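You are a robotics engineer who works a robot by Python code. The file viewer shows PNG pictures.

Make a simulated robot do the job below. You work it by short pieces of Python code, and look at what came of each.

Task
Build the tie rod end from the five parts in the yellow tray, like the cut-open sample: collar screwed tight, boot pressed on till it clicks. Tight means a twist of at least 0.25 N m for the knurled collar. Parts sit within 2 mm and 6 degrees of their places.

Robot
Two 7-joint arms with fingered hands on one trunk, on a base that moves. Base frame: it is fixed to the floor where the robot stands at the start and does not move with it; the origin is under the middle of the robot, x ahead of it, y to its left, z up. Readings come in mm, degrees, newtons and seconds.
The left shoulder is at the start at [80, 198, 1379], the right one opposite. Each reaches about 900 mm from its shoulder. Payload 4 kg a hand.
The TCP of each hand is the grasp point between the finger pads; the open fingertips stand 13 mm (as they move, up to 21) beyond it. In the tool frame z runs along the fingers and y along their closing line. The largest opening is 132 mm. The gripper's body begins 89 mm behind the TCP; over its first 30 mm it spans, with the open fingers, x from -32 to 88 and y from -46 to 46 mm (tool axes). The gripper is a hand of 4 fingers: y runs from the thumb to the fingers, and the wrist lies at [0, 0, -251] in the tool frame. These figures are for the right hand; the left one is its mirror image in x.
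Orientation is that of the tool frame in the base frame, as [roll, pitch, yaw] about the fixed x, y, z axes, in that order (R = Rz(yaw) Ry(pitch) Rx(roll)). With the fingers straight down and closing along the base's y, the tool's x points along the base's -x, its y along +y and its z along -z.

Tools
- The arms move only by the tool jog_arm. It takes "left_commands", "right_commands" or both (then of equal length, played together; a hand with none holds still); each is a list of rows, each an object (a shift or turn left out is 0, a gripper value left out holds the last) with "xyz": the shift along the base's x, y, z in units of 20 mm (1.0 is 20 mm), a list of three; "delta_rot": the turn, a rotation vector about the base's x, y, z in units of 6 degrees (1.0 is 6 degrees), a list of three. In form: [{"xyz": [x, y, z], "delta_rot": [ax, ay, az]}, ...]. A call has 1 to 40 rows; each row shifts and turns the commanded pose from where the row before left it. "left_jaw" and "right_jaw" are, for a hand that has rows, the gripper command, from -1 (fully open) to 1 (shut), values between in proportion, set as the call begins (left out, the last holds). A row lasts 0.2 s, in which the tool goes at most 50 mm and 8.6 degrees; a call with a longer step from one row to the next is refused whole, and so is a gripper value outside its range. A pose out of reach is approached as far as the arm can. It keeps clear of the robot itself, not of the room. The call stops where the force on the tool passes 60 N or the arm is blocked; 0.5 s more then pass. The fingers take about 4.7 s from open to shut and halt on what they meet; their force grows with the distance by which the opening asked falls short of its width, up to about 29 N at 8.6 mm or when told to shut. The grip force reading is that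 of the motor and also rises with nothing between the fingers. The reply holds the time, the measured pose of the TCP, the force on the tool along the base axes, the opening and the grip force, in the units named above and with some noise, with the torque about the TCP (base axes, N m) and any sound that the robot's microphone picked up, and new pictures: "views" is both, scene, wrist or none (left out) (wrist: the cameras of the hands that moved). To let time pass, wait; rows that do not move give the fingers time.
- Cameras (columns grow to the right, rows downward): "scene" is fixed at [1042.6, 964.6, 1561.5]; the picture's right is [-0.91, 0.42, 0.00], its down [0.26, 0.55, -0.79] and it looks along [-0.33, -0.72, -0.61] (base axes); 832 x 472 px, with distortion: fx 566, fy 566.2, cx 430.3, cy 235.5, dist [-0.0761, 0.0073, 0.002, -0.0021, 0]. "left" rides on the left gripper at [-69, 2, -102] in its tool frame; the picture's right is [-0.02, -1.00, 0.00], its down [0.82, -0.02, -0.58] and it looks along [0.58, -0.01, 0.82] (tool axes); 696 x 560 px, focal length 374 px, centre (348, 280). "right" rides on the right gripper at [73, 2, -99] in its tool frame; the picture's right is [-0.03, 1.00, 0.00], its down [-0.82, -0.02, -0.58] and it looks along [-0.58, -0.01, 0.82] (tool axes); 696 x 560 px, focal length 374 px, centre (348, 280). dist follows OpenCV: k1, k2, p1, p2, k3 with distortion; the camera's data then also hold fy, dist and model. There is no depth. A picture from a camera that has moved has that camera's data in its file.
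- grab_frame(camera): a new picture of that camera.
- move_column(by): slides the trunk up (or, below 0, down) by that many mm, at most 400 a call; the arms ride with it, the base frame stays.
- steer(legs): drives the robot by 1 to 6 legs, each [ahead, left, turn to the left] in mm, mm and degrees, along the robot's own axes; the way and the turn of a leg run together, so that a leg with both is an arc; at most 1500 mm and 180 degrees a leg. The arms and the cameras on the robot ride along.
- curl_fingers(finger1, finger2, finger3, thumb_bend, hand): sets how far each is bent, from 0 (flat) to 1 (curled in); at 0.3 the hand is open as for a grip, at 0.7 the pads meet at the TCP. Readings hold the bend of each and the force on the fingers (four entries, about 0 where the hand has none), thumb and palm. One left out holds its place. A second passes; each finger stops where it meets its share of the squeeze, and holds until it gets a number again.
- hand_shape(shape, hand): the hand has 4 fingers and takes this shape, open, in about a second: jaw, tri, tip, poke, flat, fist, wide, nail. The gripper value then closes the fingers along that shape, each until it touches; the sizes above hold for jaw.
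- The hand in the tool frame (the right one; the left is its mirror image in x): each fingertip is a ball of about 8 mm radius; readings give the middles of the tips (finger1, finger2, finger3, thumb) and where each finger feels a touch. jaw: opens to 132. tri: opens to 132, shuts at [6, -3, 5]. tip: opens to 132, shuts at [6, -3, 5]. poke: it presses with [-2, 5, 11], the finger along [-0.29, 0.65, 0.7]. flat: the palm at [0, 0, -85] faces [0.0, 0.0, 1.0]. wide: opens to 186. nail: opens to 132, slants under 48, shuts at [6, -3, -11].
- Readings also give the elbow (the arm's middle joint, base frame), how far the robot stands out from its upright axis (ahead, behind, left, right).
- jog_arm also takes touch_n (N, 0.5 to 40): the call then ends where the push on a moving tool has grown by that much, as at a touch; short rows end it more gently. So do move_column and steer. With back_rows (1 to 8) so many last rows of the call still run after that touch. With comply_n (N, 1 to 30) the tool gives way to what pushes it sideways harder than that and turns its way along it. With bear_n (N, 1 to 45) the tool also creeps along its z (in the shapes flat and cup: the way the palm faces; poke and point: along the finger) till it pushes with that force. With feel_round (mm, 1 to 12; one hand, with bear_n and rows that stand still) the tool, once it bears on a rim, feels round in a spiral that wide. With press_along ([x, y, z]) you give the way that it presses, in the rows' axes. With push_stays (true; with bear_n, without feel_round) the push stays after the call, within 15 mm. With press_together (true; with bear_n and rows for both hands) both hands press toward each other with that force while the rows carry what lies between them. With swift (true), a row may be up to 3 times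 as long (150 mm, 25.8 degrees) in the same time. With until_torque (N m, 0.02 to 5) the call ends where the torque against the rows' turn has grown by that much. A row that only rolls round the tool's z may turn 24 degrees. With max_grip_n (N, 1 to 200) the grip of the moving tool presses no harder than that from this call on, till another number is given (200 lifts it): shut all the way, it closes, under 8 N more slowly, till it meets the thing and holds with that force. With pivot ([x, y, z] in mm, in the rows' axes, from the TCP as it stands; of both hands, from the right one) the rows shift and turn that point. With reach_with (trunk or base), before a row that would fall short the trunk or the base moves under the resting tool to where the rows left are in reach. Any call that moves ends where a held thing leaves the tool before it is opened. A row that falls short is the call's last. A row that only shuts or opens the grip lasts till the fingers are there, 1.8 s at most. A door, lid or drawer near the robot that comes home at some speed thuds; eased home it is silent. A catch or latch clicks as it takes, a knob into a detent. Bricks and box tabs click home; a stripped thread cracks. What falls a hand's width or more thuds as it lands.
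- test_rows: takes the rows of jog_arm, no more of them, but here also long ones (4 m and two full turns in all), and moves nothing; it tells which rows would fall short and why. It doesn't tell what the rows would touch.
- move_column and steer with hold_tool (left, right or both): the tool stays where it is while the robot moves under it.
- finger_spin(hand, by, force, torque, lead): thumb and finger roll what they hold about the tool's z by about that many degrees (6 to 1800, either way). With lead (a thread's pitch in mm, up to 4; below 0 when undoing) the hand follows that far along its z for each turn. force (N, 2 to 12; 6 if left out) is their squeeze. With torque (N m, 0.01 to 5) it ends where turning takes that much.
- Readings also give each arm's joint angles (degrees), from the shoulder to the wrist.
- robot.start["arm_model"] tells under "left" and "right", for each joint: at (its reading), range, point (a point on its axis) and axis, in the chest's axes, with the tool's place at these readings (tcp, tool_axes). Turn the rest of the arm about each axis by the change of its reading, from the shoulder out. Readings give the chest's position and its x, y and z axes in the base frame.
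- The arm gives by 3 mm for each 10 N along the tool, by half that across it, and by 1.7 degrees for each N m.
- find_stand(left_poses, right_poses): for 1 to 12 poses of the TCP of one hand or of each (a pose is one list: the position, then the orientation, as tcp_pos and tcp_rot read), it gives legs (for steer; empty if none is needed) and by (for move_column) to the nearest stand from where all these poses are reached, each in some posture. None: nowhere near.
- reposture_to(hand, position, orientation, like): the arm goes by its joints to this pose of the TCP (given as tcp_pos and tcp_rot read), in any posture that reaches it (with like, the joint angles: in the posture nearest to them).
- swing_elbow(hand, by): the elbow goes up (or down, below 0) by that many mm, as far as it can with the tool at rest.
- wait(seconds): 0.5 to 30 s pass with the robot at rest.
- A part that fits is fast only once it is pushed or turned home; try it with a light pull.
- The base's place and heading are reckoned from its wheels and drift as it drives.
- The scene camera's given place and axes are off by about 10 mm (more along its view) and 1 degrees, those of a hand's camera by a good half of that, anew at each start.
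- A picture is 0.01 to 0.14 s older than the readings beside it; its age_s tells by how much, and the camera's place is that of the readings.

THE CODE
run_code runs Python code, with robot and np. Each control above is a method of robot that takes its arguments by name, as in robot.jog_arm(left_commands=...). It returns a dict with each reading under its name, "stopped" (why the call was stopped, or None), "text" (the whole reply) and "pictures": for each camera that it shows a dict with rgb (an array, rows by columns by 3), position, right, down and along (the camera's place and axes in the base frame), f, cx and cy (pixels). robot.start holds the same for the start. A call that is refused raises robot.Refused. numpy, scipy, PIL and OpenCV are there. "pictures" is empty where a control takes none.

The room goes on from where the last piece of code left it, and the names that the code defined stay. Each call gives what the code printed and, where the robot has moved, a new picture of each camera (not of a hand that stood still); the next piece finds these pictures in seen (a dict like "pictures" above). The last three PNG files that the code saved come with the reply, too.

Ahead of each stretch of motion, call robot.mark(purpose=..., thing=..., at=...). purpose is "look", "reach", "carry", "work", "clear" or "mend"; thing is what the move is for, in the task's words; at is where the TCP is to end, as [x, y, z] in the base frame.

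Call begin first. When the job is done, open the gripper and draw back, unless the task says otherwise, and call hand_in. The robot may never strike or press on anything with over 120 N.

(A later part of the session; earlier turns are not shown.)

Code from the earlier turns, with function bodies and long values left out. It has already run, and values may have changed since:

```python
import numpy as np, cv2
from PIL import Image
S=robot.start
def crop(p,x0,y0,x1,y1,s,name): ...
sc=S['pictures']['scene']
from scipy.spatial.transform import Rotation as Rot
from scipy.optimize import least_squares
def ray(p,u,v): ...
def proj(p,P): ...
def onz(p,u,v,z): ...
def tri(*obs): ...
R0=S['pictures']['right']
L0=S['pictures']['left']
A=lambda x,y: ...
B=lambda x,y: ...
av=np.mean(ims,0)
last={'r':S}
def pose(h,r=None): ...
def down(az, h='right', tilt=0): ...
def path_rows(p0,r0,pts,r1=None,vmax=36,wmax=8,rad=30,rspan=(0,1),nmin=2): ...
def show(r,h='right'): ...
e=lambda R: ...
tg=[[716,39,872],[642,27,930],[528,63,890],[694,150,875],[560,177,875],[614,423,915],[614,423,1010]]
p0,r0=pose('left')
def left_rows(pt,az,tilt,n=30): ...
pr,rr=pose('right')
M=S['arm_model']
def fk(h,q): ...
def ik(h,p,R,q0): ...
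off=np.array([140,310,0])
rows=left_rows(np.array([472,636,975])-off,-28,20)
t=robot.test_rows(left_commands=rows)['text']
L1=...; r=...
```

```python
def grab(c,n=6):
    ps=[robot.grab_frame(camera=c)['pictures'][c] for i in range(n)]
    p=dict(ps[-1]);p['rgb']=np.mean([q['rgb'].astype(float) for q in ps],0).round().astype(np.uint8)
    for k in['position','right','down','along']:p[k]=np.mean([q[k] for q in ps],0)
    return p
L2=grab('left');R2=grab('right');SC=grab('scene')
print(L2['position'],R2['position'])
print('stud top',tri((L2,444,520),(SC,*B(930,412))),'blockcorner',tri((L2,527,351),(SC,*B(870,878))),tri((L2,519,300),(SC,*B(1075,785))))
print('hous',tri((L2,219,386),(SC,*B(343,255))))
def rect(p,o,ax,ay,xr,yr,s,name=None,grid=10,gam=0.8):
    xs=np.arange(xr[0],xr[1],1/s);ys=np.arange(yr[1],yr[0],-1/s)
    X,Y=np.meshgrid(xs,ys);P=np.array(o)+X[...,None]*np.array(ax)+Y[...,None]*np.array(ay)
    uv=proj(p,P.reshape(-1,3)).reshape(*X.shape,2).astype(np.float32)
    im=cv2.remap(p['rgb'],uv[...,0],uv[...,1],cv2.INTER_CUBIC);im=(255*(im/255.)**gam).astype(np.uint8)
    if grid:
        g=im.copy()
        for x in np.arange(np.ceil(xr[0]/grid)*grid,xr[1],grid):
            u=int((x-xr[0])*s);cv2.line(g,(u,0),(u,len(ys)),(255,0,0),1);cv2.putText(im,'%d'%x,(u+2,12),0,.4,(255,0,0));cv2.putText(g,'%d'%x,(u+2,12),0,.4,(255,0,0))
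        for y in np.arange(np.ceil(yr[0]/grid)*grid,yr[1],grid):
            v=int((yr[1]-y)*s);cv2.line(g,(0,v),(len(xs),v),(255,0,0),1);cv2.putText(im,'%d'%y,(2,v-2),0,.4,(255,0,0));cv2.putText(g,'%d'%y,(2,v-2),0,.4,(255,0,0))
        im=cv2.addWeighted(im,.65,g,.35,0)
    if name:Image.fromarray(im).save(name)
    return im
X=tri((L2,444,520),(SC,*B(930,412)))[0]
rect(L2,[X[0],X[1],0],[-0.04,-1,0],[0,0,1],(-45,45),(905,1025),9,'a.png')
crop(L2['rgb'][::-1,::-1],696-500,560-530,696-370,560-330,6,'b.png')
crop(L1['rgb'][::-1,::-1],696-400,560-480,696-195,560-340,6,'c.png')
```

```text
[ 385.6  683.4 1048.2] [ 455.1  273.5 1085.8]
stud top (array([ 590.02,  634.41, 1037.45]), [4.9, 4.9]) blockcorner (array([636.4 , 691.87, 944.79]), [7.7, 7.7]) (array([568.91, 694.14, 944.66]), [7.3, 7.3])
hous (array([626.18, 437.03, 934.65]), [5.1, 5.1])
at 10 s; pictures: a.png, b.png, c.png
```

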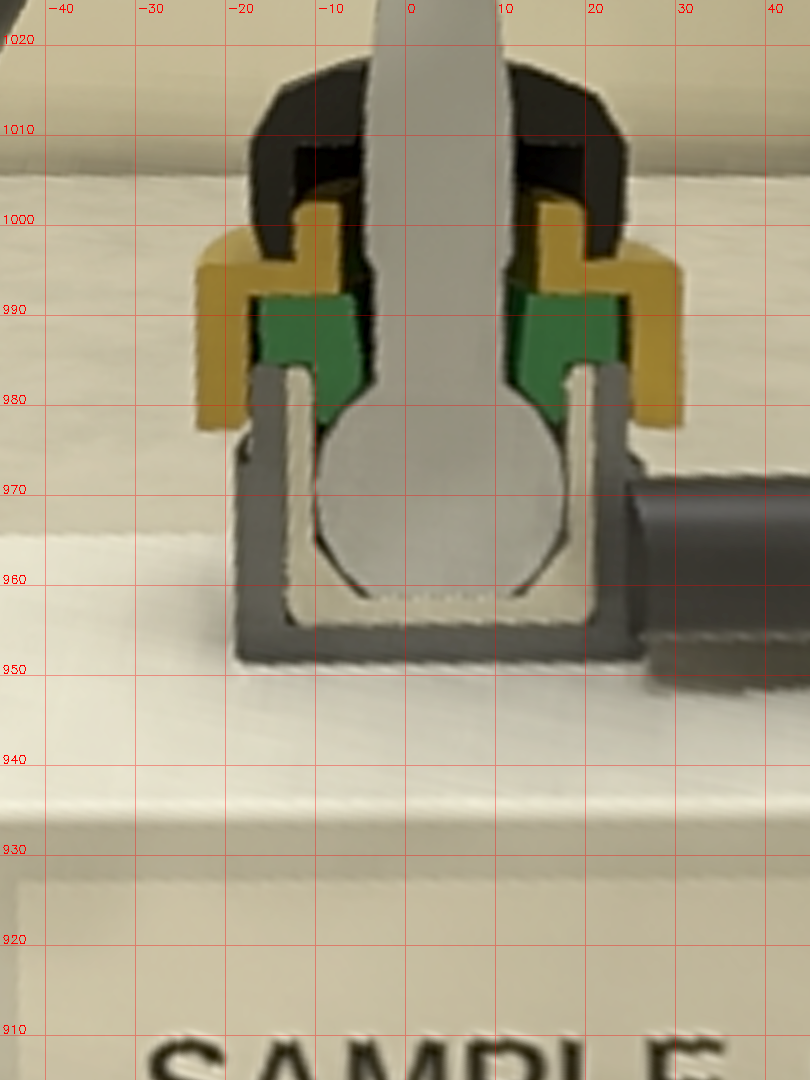

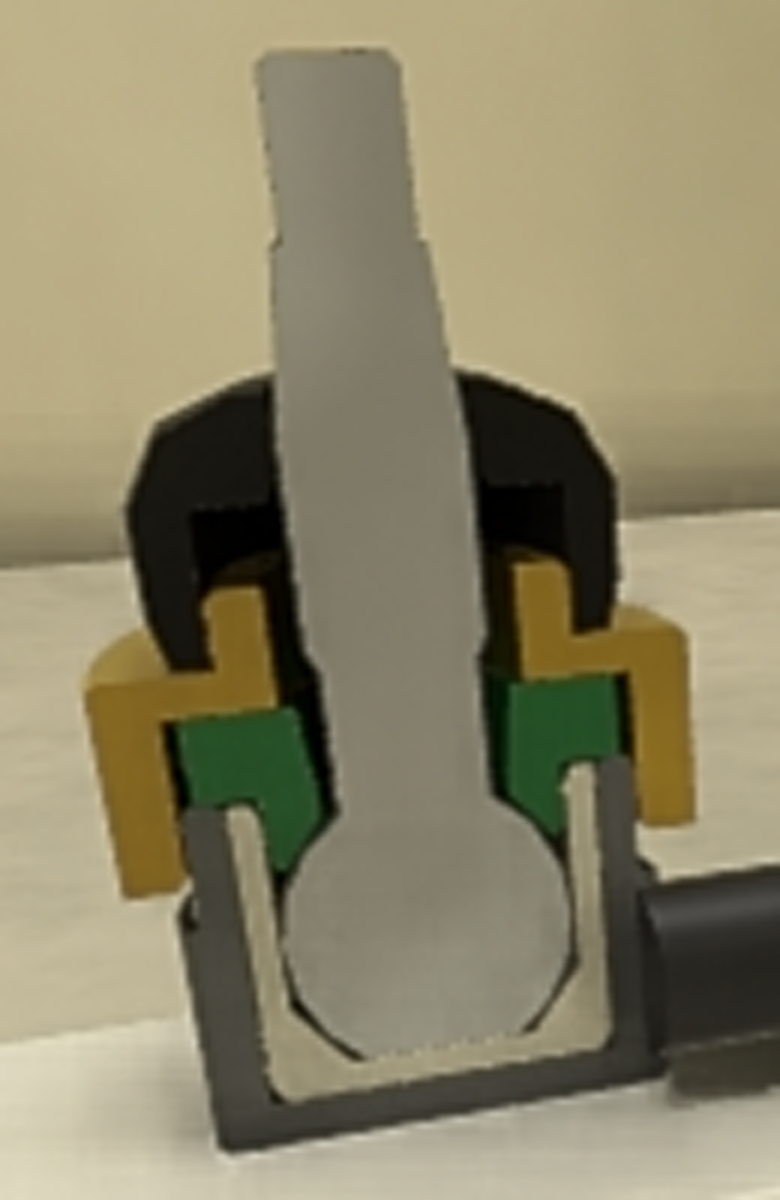

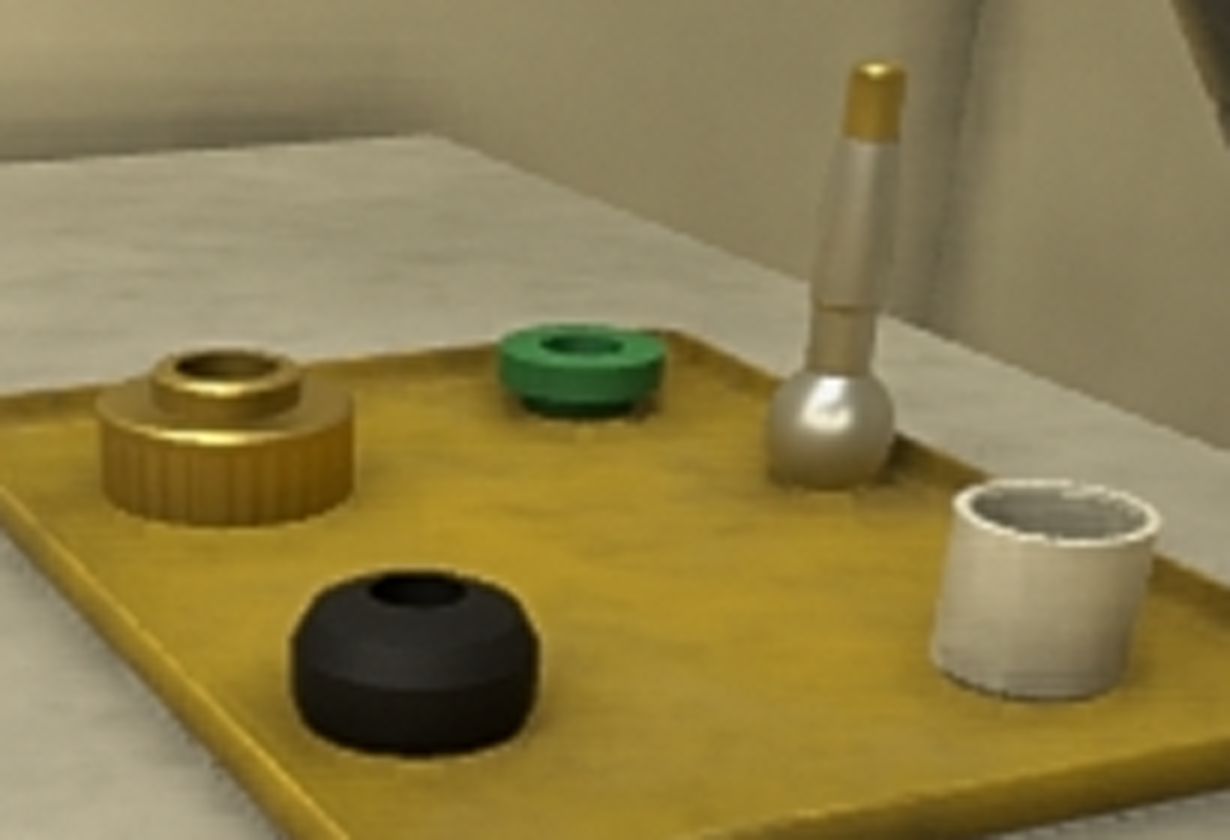

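```python
def cropg(p,x0,y0,x1,y1,s,name,gam=0.7):
    im=p['rgb'][y0:y1,x0:x1];im=(255*(im/255.)**gam).astype(np.uint8)
    Image.fromarray(cv2.resize(np.ascontiguousarray(im),None,fx=s,fy=s,interpolation=cv2.INTER_CUBIC)).save(name)
cropg(R2,140,190,540,430,3,'a.png');cropg(L2,180,210,540,410,4,'b.png');cropg(L1,190,310,550,480,4,'c.png')
```

```text
at 10 s; pictures: a.png, b.png, c.png
```

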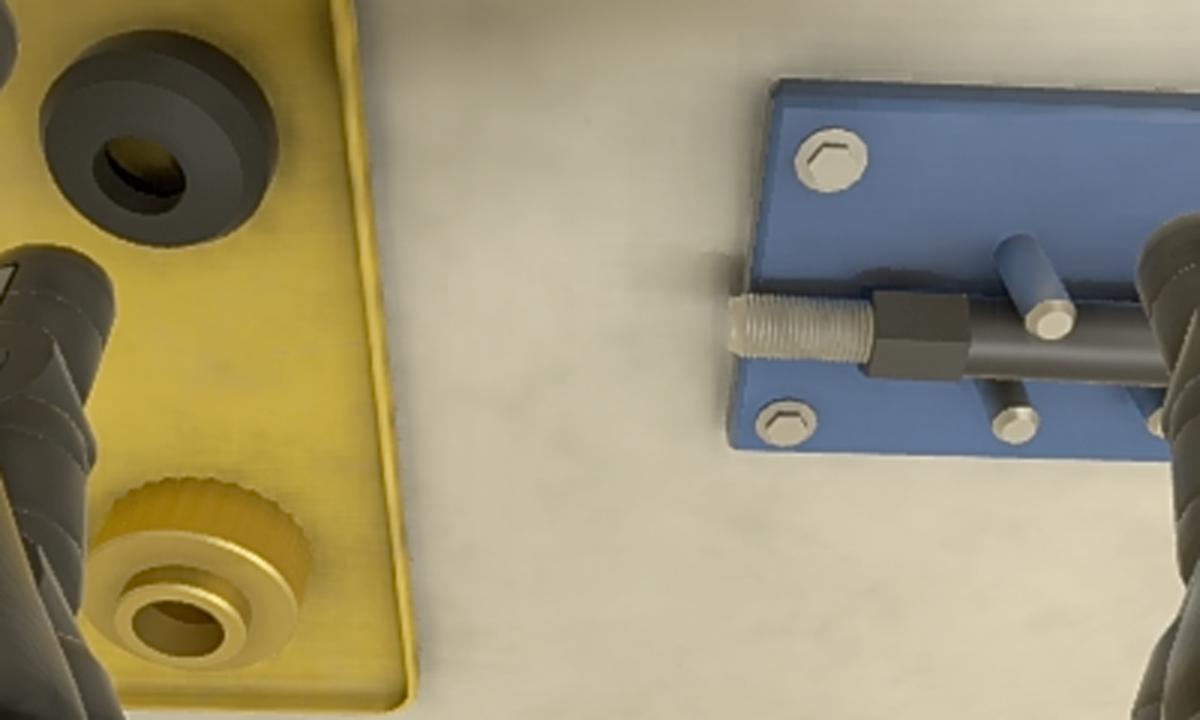

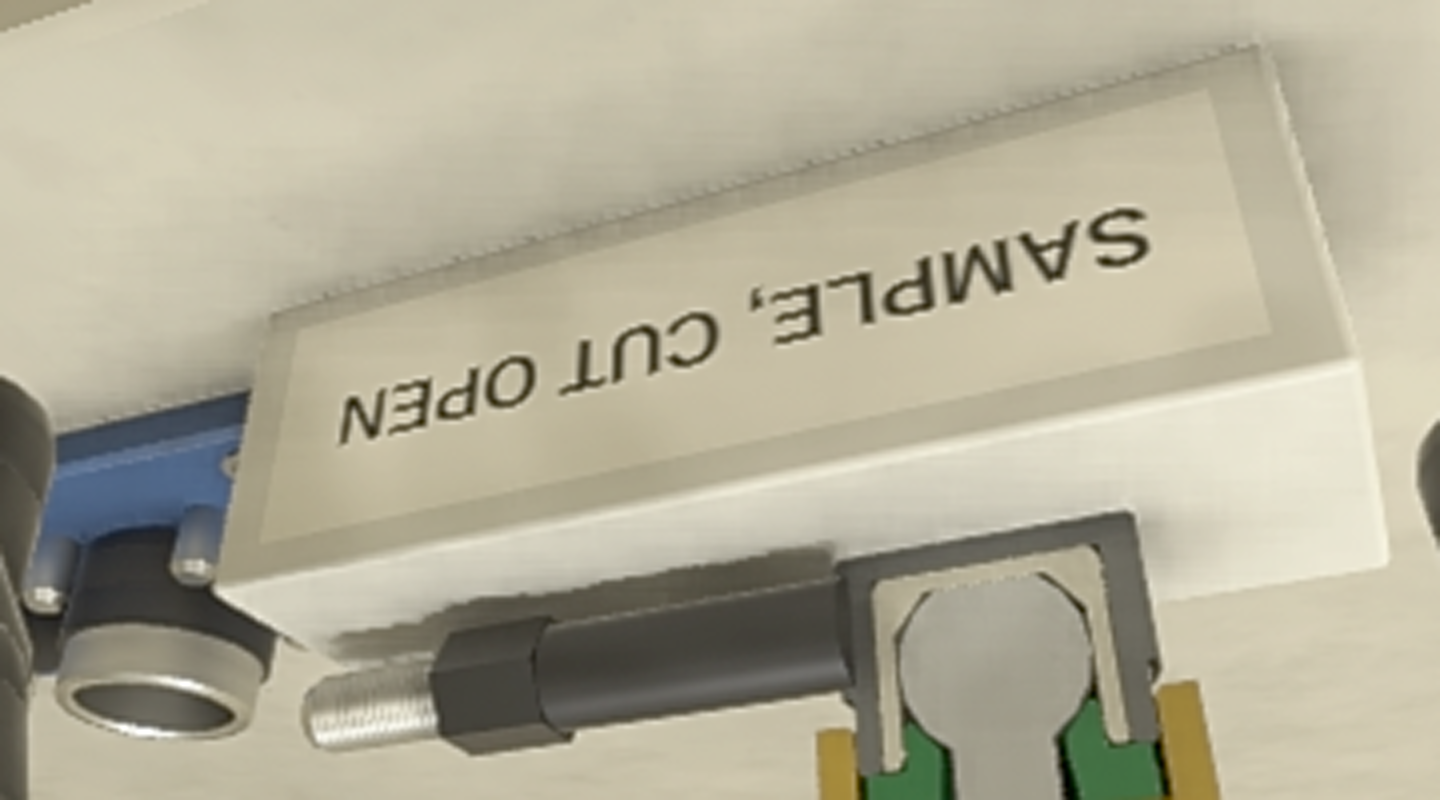

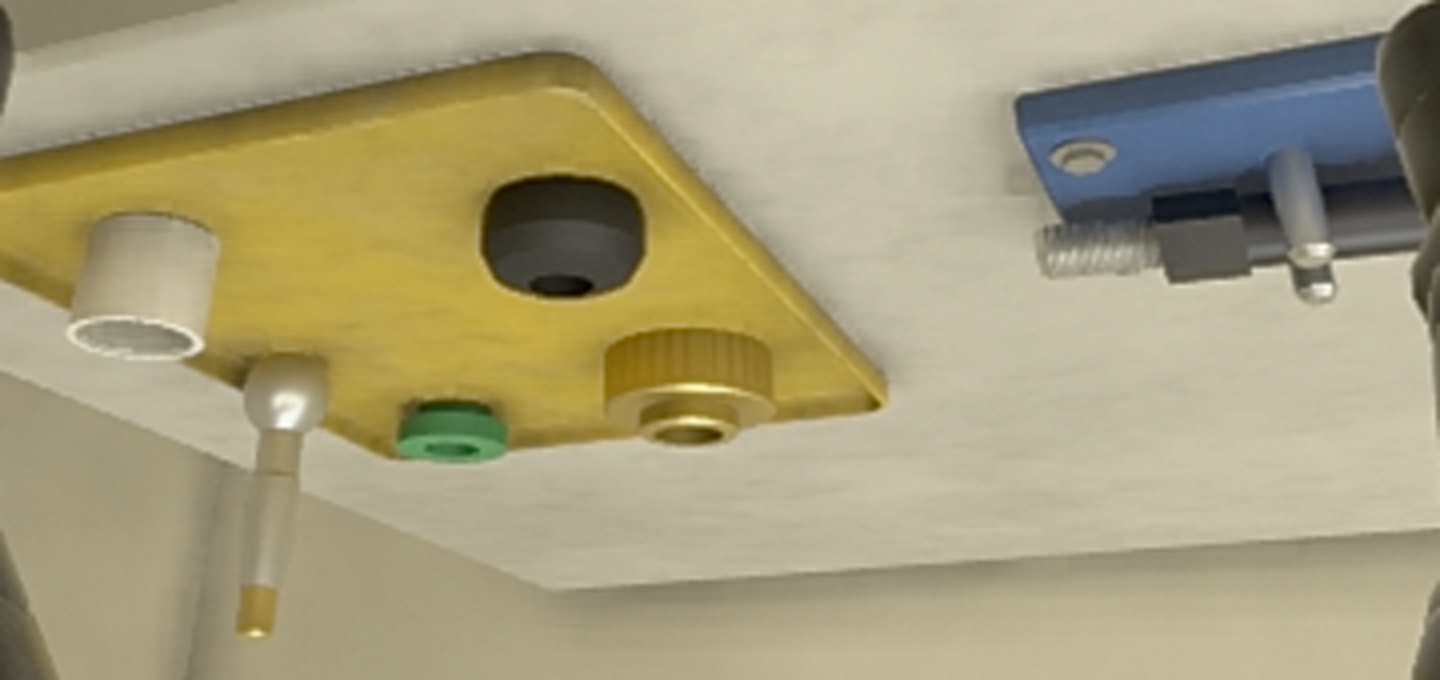

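```python
def sph(p,C,r,n=60):
    d=np.array(C)-p['position'];D=np.linalg.norm(d);d/=D;a=np.cross(d,[0.3,0.1,1]);a/=np.linalg.norm(a);b=np.cross(d,a)
    t=np.linspace(0,2*np.pi,n)[:,None];return C-d*r*r/D+r*np.sqrt(1-r*r/D/D)*(np.cos(t)*a+np.sin(t)*b)
def circ(C,r,n=60,R=None):
    t=np.linspace(0,2*np.pi,n);P=np.stack([r*np.cos(t),r*np.sin(t),0*t],1)
    return np.array(C)+(P if R is None else R.apply(P))
def over(p,curves,box,s,name=None,gam=0.7):
    x0,y0,x1,y1=[int(v) for v in box];im=p['rgb'][y0:y1,x0:x1];im=(255*(im/255.)**gam).astype(np.uint8)
    im=cv2.resize(np.ascontiguousarray(im),None,fx=s,fy=s,interpolation=cv2.INTER_CUBIC)
    for c in curves:
        for u,v in (proj(p,c)-[x0,y0])*s:
            if abs(u)<1e4 and abs(v)<1e4:cv2.circle(im,(int(u),int(v)),1,(255,0,0),-1)
    if name:Image.fromarray(im).save(name)
    return im
def tips(h,r):
    p,R=pose(h,r);return p+R.apply(np.array(r[h+'_fingertips']))
r2=last['r']
for nm,p,h in(('a.png',R2,'right'),('b.png',L2,'left')):
    cs=[sph(p,c,8) for c in tips(h,r2)];print(proj(p,tips(h,r2)))
    y=150 if h=='right' else 200
    Image.fromarray(np.hstack([over(p,cs,(70,y,200,y+170),5,gam=.5),over(p,cs,(510,y,640,y+170),5,gam=.5)])).save(nm)
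cs=[sph(SC,c,8,16) for c in np.r_[tips('left',r2),tips('right',r2)]];cs0=[sph(SC,c,8,16) for c in np.r_[tips('left',S),tips('right',S)]]
SC0=dict(sc);SC0['rgb']=av.round().astype(np.uint8)
print(proj(SC,np.r_[tips('left',r2),tips('right',r2),tips('left',S),tips('right',S)]))
Image.fromarray(np.vstack([np.hstack([over(SC,cs,(660,290,770,400),6),over(SC,cs,(480,160,590,270),6)]),np.hstack([over(SC0,cs0,(530,150,640,250),6),over(SC0,cs0,(460,70,570,170),6)])])).save('c.png')
```

```text
[[586.33 227.28]
 [553.51 317.04]
 [153.29 324.2 ]
 [115.69 240.43]]
[[113.84 207.83]
 [146.12 298.04]
 [541.48 305.37]
 [579.38 218.16]]
[[690.75 304.1 ]
 [670.87 297.41]
 [701.23 375.67]
 [723.42 382.66]
 [559.36 225.77]
 [541.99 230.47]
 [498.37 188.03]
 [514.43 183.7 ]
 [593.28 223.06]
 [609.67 218.18]
 [561.09 178.08]
 [545.61 182.01]
 [530.4  134.11]
 [516.58 136.76]
 [483.66 110.65]
 [496.58 107.94]]
at 10 s; pictures: a.png, b.png, c.png
```

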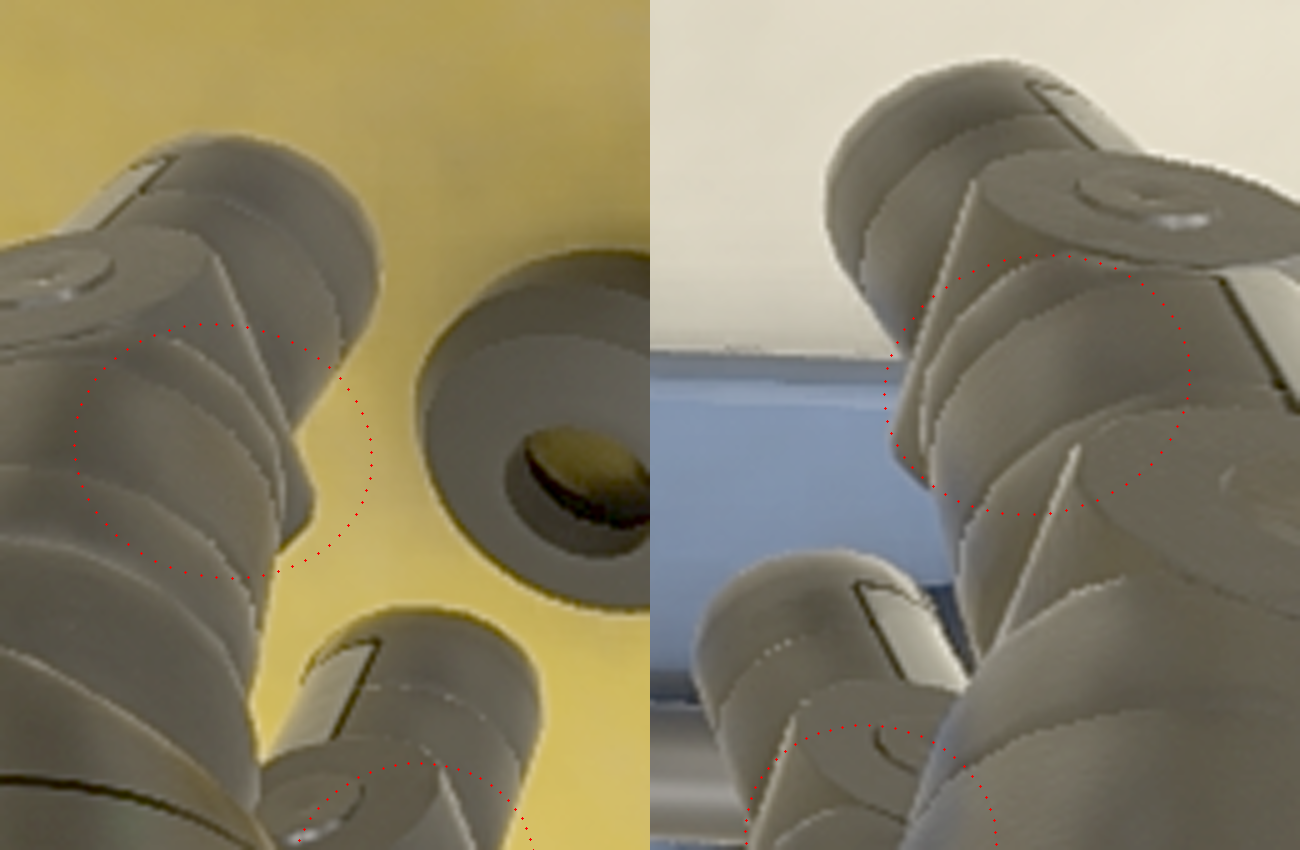

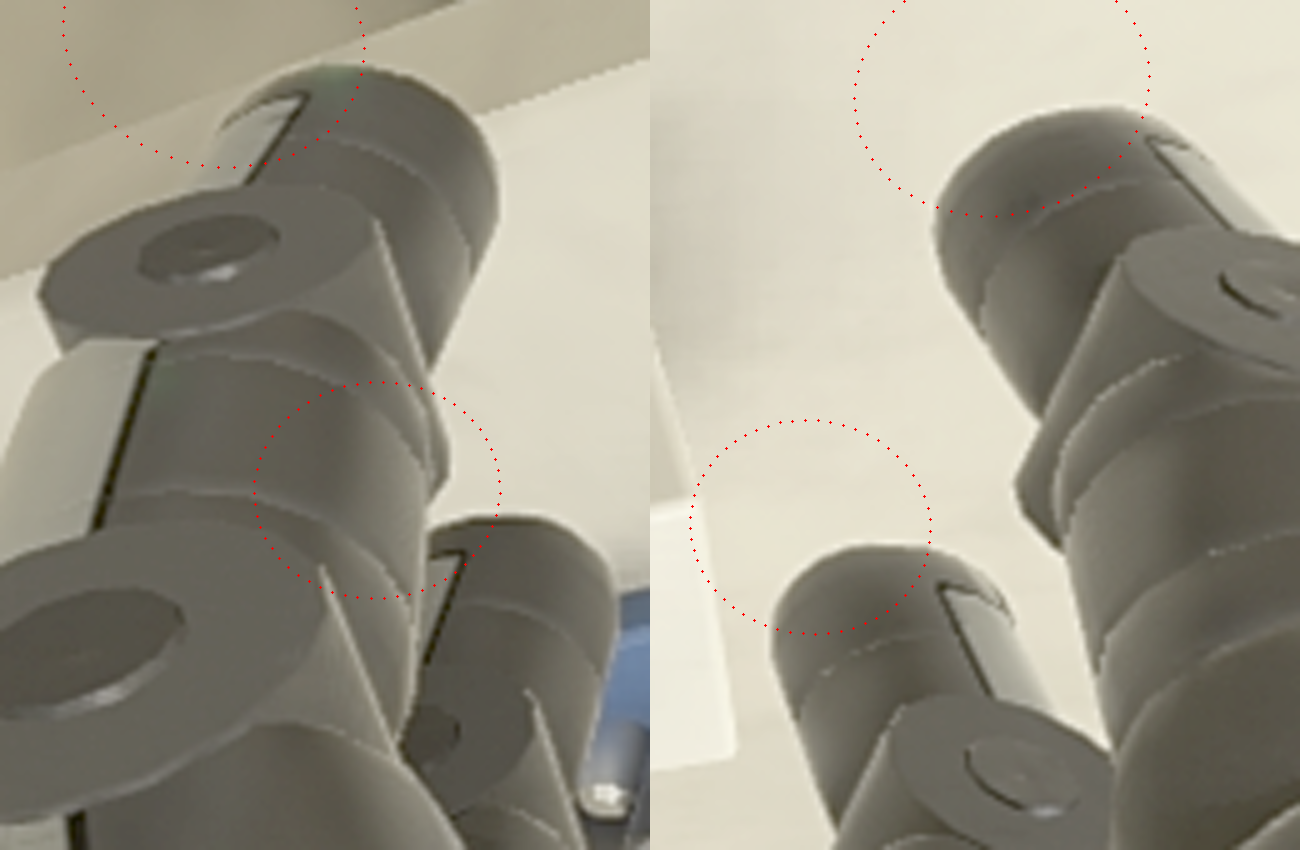

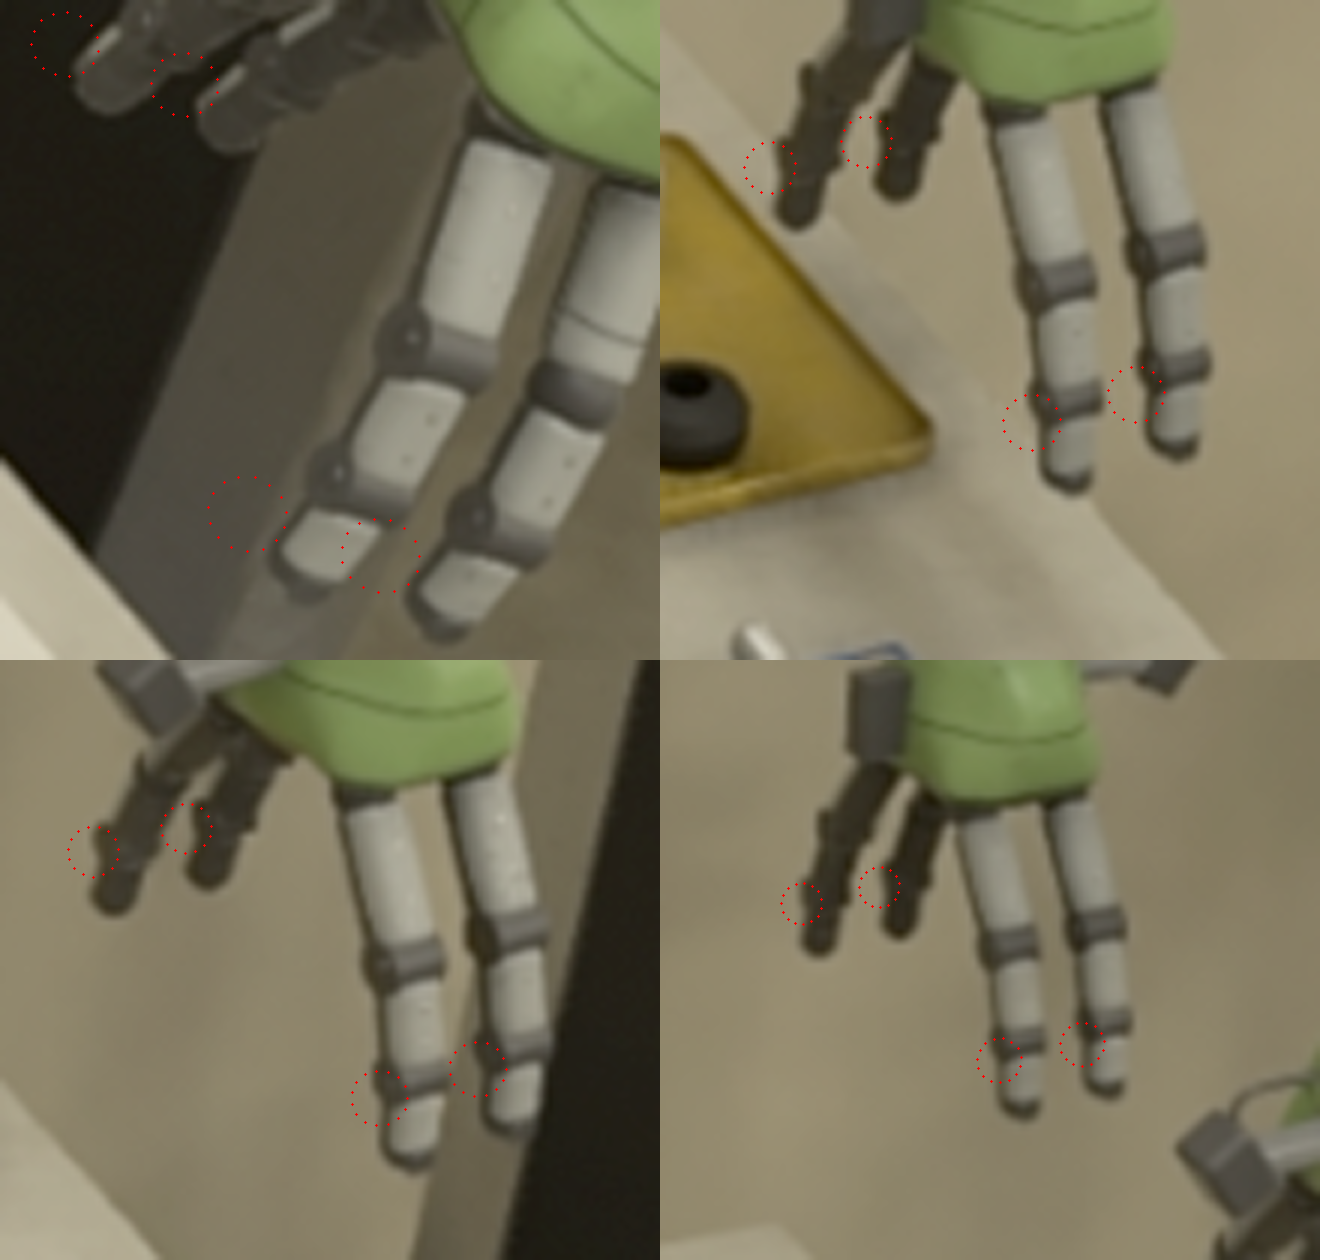

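```python
def cam_R(p):
    U,_,Vt=np.linalg.svd(np.stack([p['right'],p['down'],p['along']],1));return U@Vt
# nominal mounts in tool frame
mount={}
for h,ps in(('right',[(R0,S),(R2,r2)]),('left',[(L0,S),(L2,r2)])):
    ts=[];Rs=[]
    for p,r in ps:
        t,R=pose(h,r);ts.append(R.inv().apply(p['position']-t));Rs.append(R.inv()*Rot.from_matrix(cam_R(p)))
    print(h,ts,[x.as_rotvec(degrees=True) for x in Rs])
    mount[h]=(np.mean(ts,0),Rot.concatenate(Rs).mean())
gs={h:[robot.grab_frame(camera=h) for i in range(6)] for h in('right','left')}
print(gs['right'][0].keys());print(gs['right'][0]['text'])
print([g['pictures']['right']['position'] for g in gs['right']],[g.get('right_tcp_pos') for g in gs['right']])
```

```text
right [array([  73.5,    1.8, -100. ]), array([ 74.08,   1.3 , -98.97])] [array([-27.4 , -28.03,  88.3 ]), array([-27.37, -28.02,  88.33])]
left [array([ -70.5 ,    1.75, -100.29]), array([ -69.2 ,    1.37, -104.36])] [array([-27.28,  28.1 , -88.19]), array([-27.36,  28.13, -88.16])]
dict_keys(['stopped', 'text', 'taken', 'pictures'])
taken
[array([ 455.1,  273.5, 1085.8]), array([ 455.1,  273.5, 1085.8]), array([ 455.1,  273.5, 1085.8]), array([ 455.1,  273.5, 1085.8]), array([ 455.1,  273.5, 1085.8]), array([ 455.1,  273.5, 1085.8])] [None, None, None, None, None, None]
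at 10 s; pictures: none, as the robot has not moved
```

```python
for i in range(2):
    r=robot.wait(seconds=0.5);last['r']=r
    for h in('right','left'):
        p=robot.grab_frame(camera=h)['pictures'][h];t,R=pose(h,r)
        ch=np.array(r['chest axes']).T
        print(h,t,r[h+'_tcp_rot'],p['position'],R.inv().apply(p['position']-t),'fk',ch@fk(h,r[h+'_joint angles'])[0]+r['chest position'])
```

```text
right [528.  270.8 986.5] [-180.0, -0.1, 179.9] [ 455.6  272.9 1085.9] [ 72.58   1.97 -99.27] fk [525.51 271.57 987.44]
left [473.7 636.1 975.5] [179.8, -20.0, -27.9] [ 386.1  681.4 1049. ] [ -67.53    1.31 -102.79] fk [472.47 636.7  977.08]
right [527.9 270.7 986.6] [-180.0, -0.1, 179.9] [ 455.5  272.8 1086. ] [ 72.58   1.97 -99.27] fk [525.45 271.55 987.47]
left [473.6 636.  975.6] [179.8, -20.0, -27.9] [ 386.   681.3 1049. ] [ -67.56    1.31 -102.7 ] fk [472.38 636.67 977.15]
at 11 s; pictures: scene
```

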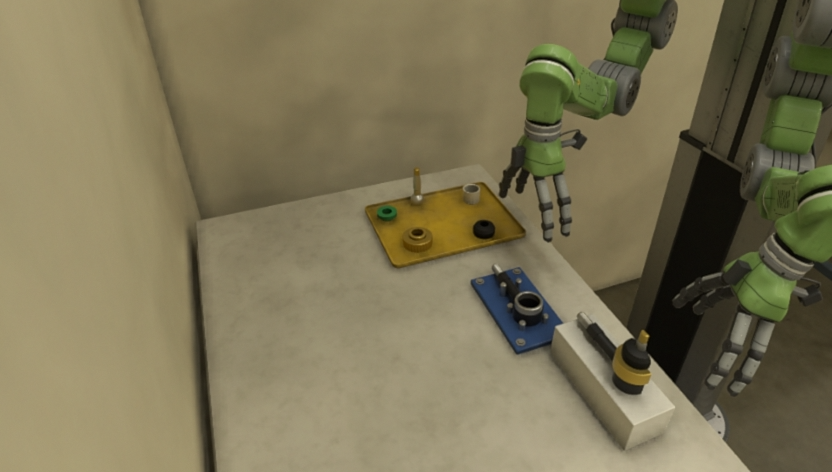

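```python
r3=last['r'];L3=grab('left');R3=grab('right');SC3=grab('scene')
def track(pa,pb,uv,w=15):
    a=cv2.cvtColor(pa['rgb'],cv2.COLOR_RGB2GRAY);b=cv2.cvtColor(pb['rgb'],cv2.COLOR_RGB2GRAY)
    q,_,_=cv2.calcOpticalFlowPyrLK(a,b,np.array([[uv]],np.float32),None,winSize=(w,w),maxLevel=1);return tuple(q[0,0].astype(float))
for h,p in(('right',R3),('left',L3)):
    t,R=pose(h,r3);mount[h]=(R.inv().apply(p['position']-t),R.inv()*Rot.from_matrix(cam_R(p)))
mount['left']=(np.array([-69,1.5,-101.6]),mount['left'][1])
V={'R0':(R0,'right',0),'L1':(L1,'left',0),'R3':(R3,'right',1),'L3':(L3,'left',1),'SC':(SC3,'scene',1)}
obs=[]
def add(v,o,s,d,sig=.5,trk=None):
    for n,(x,y) in d.items():
        uv=(o[0]+x/s,o[1]+y/s)
        if trk is not None:uv=track(trk,V[v][0],uv)
        obs.append((v,n,np.array(uv),sig))
add('SC',(355,155),7,{'cup':(816,236),'ball':(434,310),'stud':(433,99),'green':(225,396),'collar':(437,543),'boot':(906,481)},.35)
add('SC',(460,250),5,{'hous':(344,255),'b1':(285,105),'b2':(99,155),'p1':(293,152),'p2':(217,173),'k1':(870,878),'k2':(1076,785),'k3':(477,381),'p3':(430,329)},.4)
add('R0',(370,270),4,{'cup':(481,408),'ball':(210,668)},.7)
add('R3',(140,190),3,{'boot':(140,175),'collar':(178,628),'b1':(831,160),'b2':(786,423),'p1':(1052,322),'p2':(1016,428)},trk=R2)
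add('L3',(180,210),4,{'hous':(153,704),'k1':(1389,564),'k2':(1359,359),'k4':(215,588),'p3':(194,572),'k5':(1262,42),'k6':(270,317)},trk=L2)
add('L1',(190,310),4,{'cup':(136,338),'ball':(286,394),'stud':(254,633),'green':(452,448),'collar':(690,433),'boot':(561,285),'b1':(1083,158),'p1':(1312,259),'p2':(1318,297)})
tipo={'right':{3:((70,150),[(215,133),(300,152),(360,205),(382,270),(150,152)]),2:((70,150),[(430,606),(500,628),(543,705),(350,628)]),0:((380,150),[(1000,59),(900,92),(826,195),(1060,75),(845,135)]),1:((380,150),[(830,548),(740,582),(692,660),(890,570)])},
'left':{0:((70,200),[(350,65),(440,95),(498,190),(270,85)]),1:((70,200),[(510,515),(580,540),(618,610),(450,525)]),3:((380,200),[(1100,106),(1000,140),(935,230),(1160,120)]),2:((380,200),[(890,545),(810,575),(771,645),(950,558)])}}
sct=[]
for h,r,st,o,pp,ims in(('left',r3,1,(660,290),[(230,122),(108,82),(305,563),(443,603)],1),('right',r3,1,(370,160),[(1177,433),(1070,465),(797,206),(898,178)],1),('left',S,0,(530,40),[(411,1143),(511,1110),(208,866),(114,892)],0),('right',S,0,(350,-40),[(1106,1076),(1022,1097),(819,937),(899,920)],0)):
    for P,(x,y) in zip(tips(h,r),pp):
        uv=(o[0]+x/6,o[1]+y/6)
        if ims:uv=track(SC,SC3,uv)
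        sct.append((P,st,np.array(uv)))
def corr(p,c,drift=None,extra=None):
    q=dict(p);R=cam_R(p);t=p['position']+R@c[:3];R=R@Rot.from_rotvec(c[3:6],degrees=True).as_matrix()
    if drift is not None:
        D=Rot.from_rotvec([0,0,drift[2]],degrees=True).as_matrix();t=D@t+[drift[0],drift[1],0];R=D@R
    if extra is not None:t=t+extra[:3];R=R@Rot.from_rotvec(extra[3:],degrees=True).as_matrix()
    q['position']=t;q['right'],q['down'],q['along']=R.T
    q['f']=p['f']*(1+c[6]/100)
    if 'fy' in p:q['fy']=p['fy']*(1+c[6]/100)
    return q
CAL={};PT={};VC={};known=[]
def bundle(verbose=True):
    names=sorted({o[1] for o in obs});vs=list(V)
    def unpack(x):
        C={'scene':x[:7],'right':x[7:14],'left':x[14:21]};dr=x[21:24];tr=x[24]
        E={v:x[25+6*i:31+6*i] for i,v in enumerate(vs)};P={n:x[25+6*len(vs)+3*i:][:3] for i,n in enumerate(names)}
        return C,dr,tr,E,P,{v:corr(V[v][0],C[V[v][1]],None if V[v][2] else dr,E[v]) for v in vs}
    def f(x,det=False):
        C,dr,tr,E,P,W=unpack(x);res=[]
        for v,n,uv,s in obs:res.append((v+n,(proj(W[v],P[n])[0]-uv)/s))
        for Q,st,uv in sct:
            if not st:Q=Rot.from_rotvec([0,0,dr[2]],degrees=True).apply(Q)+[dr[0],dr[1],0]
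            res.append(('sctip',(proj(W['SC'],Q)[0]-uv)/.8))
        for h in tipo:
            m=mount[h][1].as_matrix();p=corr({'position':mount[h][0],'right':m[:,0],'down':m[:,1],'along':m[:,2],'f':373.9,'cx':348,'cy':280},C[h])
            for i,(o,pp) in tipo[h].items():
                c=np.array(S[h+'_fingertips'][i]);res.append((h+'tip',np.array([np.linalg.norm(np.cross(c-p['position'],ray(p,o[0]+a/5,o[1]+b/5)[1]))-tr for a,b in pp])/.3))
        for c,s in((C['scene'],[10,10,20,1,1,1,.5]),(C['right'],[6,6,10,.7,.7,.7,.5]),(C['left'],[6,6,10,.7,.7,.7,.5]),(dr,[4,4,.4])):res.append(('prior',c/np.array(s)))
        res.append(('tr',np.array([(tr-8)/.5])))
        for v in vs:res.append(('E'+v,E[v]/np.array([.6]*3+[.08]*3)))
        res.append(('geo',np.r_[(P['ball']-P['stud'])[:2]/.3,(P['b1']-P['b2'])[2]/.2,(P['p1']-P['p2'])[2]/.2,[(P['k1']-P[k])[2]/.4 for k in('k2','k3','k4')],(P['k5']-P['k2'])[:2]/.5,(P['k6']-P['k4'])[:2]/.5,(P['k5']-P['k6'])[2]/.5,(P['k1']-P['k2']-P['k3']+P['k4'])[:2]/1]))
        for n,Q,s in known:res.append(('kn'+n,(P[n]-Q)/s))
        return res if det else np.concatenate([r for _,r in res])
    x0=np.r_[np.zeros(24),8,np.zeros(6*len(vs)),np.concatenate([PT.get(n,next(onz(V[o[0]][0],*o[2],890) for o in obs if o[1]==n)) for n in names])]
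    s=least_squares(f,x0,loss='soft_l1',f_scale=2);C,dr,tr,E,P,W=unpack(s.x);CAL.update(C);PT.update(P);VC.update(W)
    sd=np.sqrt(np.diag(np.linalg.inv(s.jac.T@s.jac)))
    print('cost',s.cost,'drift',dr,'tipr',tr);[print(k,v) for k,v in C.items()]
    for i,n in enumerate(names):print(n,P[n],sd[25+6*len(vs)+3*i:][:3])
    for n,r in f(s.x,True):
        if abs(r).max()>2:print('  big',n,r)
bundle()
```

```text
cost 25.75087933693965 drift [ 2.26  0.81 -0.03] tipr 8.435332915407999
scene [-10.27  -4.42   8.65   0.37   0.12  -0.1   -0.13]
right [-1.21 11.36 -3.95  0.24  0.6   0.39 -0.2 ]
left [-6.72 -6.64 -4.17  0.66 -0.17  0.12 -0.28]
b1 [578.67 315.06 892.41] [0.74 0.73 0.81]
b2 [652.38 309.88 892.38] [0.94 0.88 0.83]
ball [648.77  25.67 893.34] [1.08 1.33 1.19]
boot [570.34 177.66 904.94] [0.77 0.9  0.87]
collar [704.18 152.91 908.06] [1.05 1.15 1.12]
cup [537.93  62.45 912.08] [1.03 1.16 0.87]
green [724.84  44.74 895.5 ] [1.23 1.61 1.36]
hous [624.25 418.55 926.37] [0.88 1.04 1.03]
k1 [633.97 681.06 939.16] [1.04 0.65 0.78]
k2 [565.05 683.85 939.14] [0.82 0.55 0.75]
k3 [626.18 493.21 939.26] [1.   1.02 0.87]
k4 [557.59 496.61 939.01] [0.96 0.98 0.82]
k5 [564.99 683.5  881.61] [0.91 0.62 1.04]
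k6 [557.69 496.64 881.69] [1.01 1.03 1.06]
p1 [605.06 358.5  915.27] [0.76 0.78 0.78]
p2 [634.21 356.38 915.21] [0.85 0.84 0.79]
p3 [604.07 442.69 906.29] [0.85 0.98 1.02]
stud [648.77  25.7  967.75] [1.08 1.33 1.11]
at 11 s; pictures: none, as the robot has not moved
```

```python
W=VC['L3']
a=onz(W,*track(L2,L3,(180+1133/4,210+511/4)),939.15);b=onz(W,*track(L2,L3,(180+838/4,210+563/4)),939.15);print(a,b,np.linalg.norm(a-b))
c=(a+b)/2;ax=(PT['k4']-PT['k2']);ax[2]=0;ax/=np.linalg.norm(ax)
W2=dict(W);W2['cx']-=.5;W2['cy']-=.5
rect(W2,c,ax,[0,0,1],(-35,35),(-5,100),11,'a.png',grid=5)
H=PT['hous']
Image.fromarray(np.hstack([over(VC['L3'],[circ(H,21),circ(H,17.3),circ(H-[0,0,33],22.5)],(180,330,260,405),8),over(VC['SC'],[circ(H,21),circ(H,17.3),circ(H-[0,0,33],22.5)],(505,283,555,333),12)])).save('b.png')
Image.fromarray(np.hstack([over(VC['R0'],[circ(PT['cup'],17),circ(PT['cup']-[0,0,29],17)],(445,315,525,400),8),over(VC['R3'],[circ(PT['collar'],16),circ(PT['collar']-[0,0,7],27),circ(PT['collar']-[0,0,25],27)],(165,340,250,425),8)])).save('c.png')
```

```text
[596.45 647.23 939.15] [594.23 598.93 939.15] 48.353207104316105
at 11 s; pictures: a.png, b.png, c.png
```

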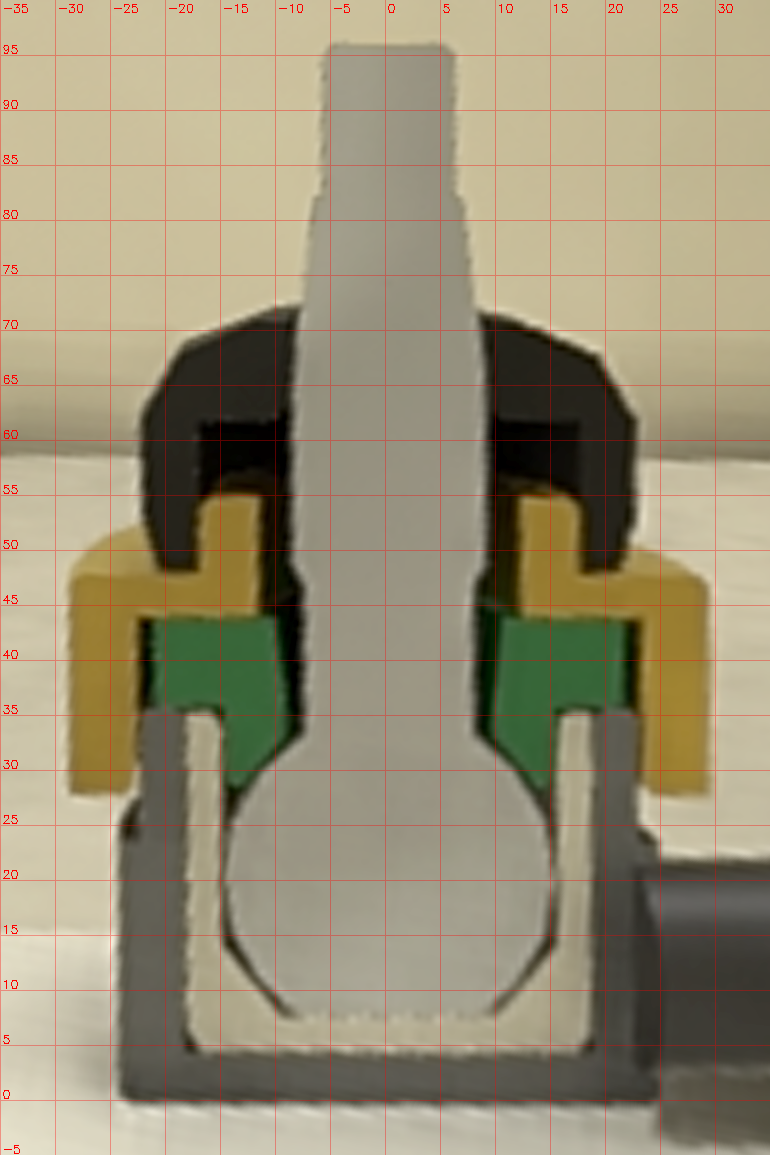

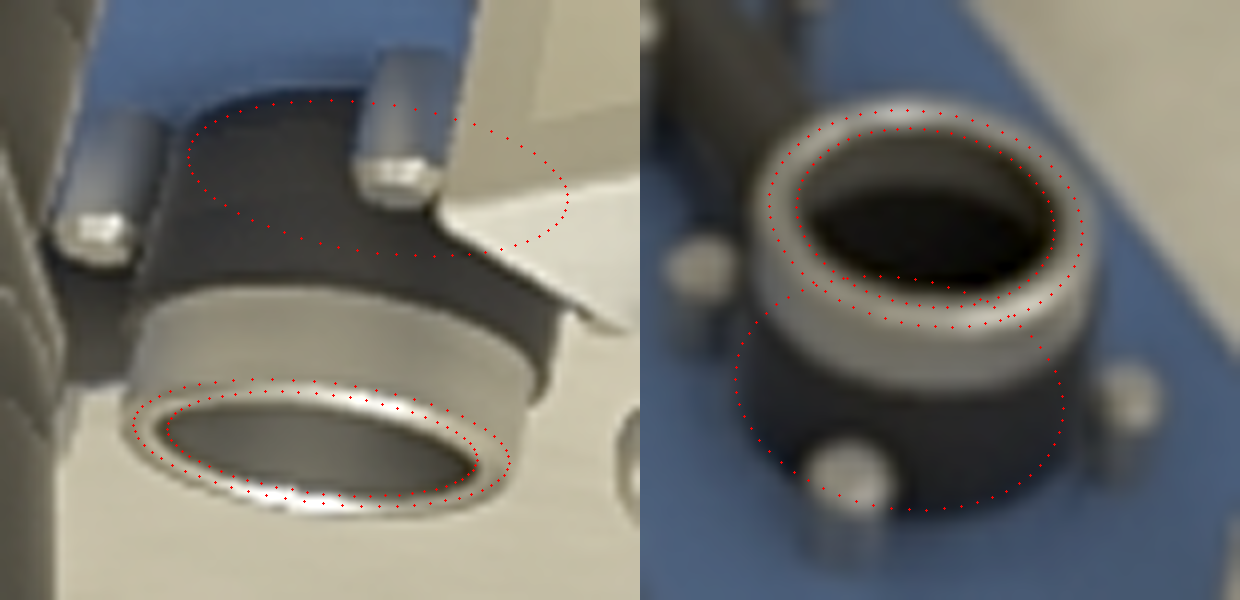

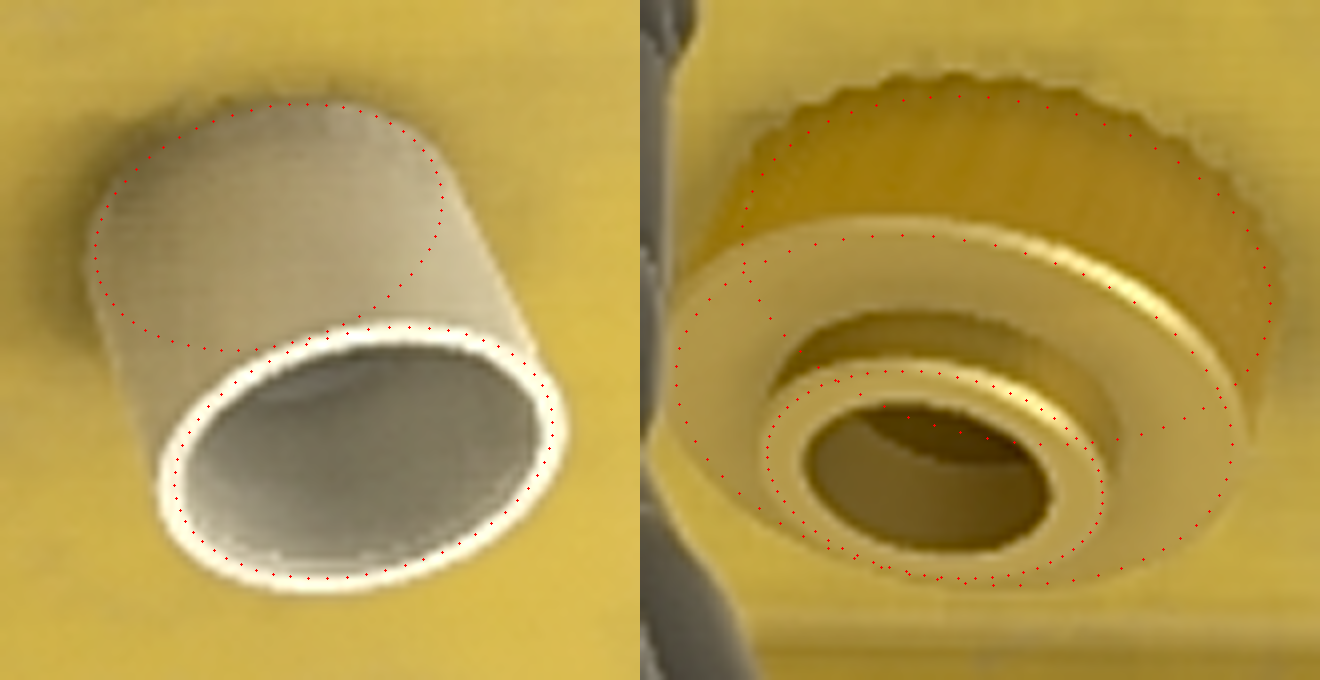

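```python
jaw=lambda w:float(1-2*w/132)
def go(pts,R=None,vmax=36,nmin=2,rad=30,rspan=(0,1),extra=0,**kw):
    p,r0=pose('right');rows=path_rows(p,r0,pts,R,vmax=vmax,nmin=nmin,rad=rad,rspan=rspan)+[{'xyz':[0,0,0]}]*extra
    return show(robot.jog_arm(right_commands=rows,**kw))
def cam(h,n=4):
    p=grab(h,n);q=corr(p,CAL[h]);q['raw']=p
    if h=='scene':
        q=dict(VC['SC']);q['rgb']=p['rgb']
    return q
def around(p,C,w,h=None):
    u,v=proj(p,C)[0];h=h or w;Hh,Ww=p['rgb'].shape[:2];x0=int(np.clip(u-w/2,0,Ww-w));y0=int(np.clip(v-h/2,0,Hh-h));return (x0,y0,x0+w,y0+h)
Z=np.array([0,0,1.])
c=PT['cup']
robot.mark(purpose='reach',thing='white bearing cup',at=[float(c[0]),float(c[1]),914])
r=go([[c[0],c[1]+10,975],[c[0],c[1],945]],down(0),nmin=13,right_jaw=jaw(52))
Rc=cam('right');rc=r
over(Rc,[circ(c,18.25),circ(c,15.1),circ(c-31*Z,18.25)]+[sph(Rc,t,8.4) for t in tips('right',r)],around(Rc,c,340,260),4,'a.png');
print(pose('right')[1].inv().apply(Rc['raw']['position']-pose('right')[0]))
```

```text
stopped: None | t 14.3
  tcp_pos [535.8, 62.9, 946.0]
  tcp_rot [-180.0, -0.1, 179.9]
  ft_force [-0.2, 0.2, 0.4]
  wrist_torque [0.04, 0.01, 0.02]
  grip_width 51.3
  gripper_force 0.1
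  finger forces [0.1, 0.0, 0.0, 0.1, 0.1, 0.0]
  fingertips [[18.3, 34.4, 5.5], [-17.9, 34.2, 4.9], [-18.0, -34.0, 5.2], [18.5, -34.0, 4.5]]
  joint angles [9.1, -36.8, 69.7, 78.0, 122.9, 144.1, 23.8]
 * right joints allow a turn about the tool's z of [160.0, -10.0]
[ 72.58   1.77 -99.27]
at 14 s; pictures: scene, right, a.png
```

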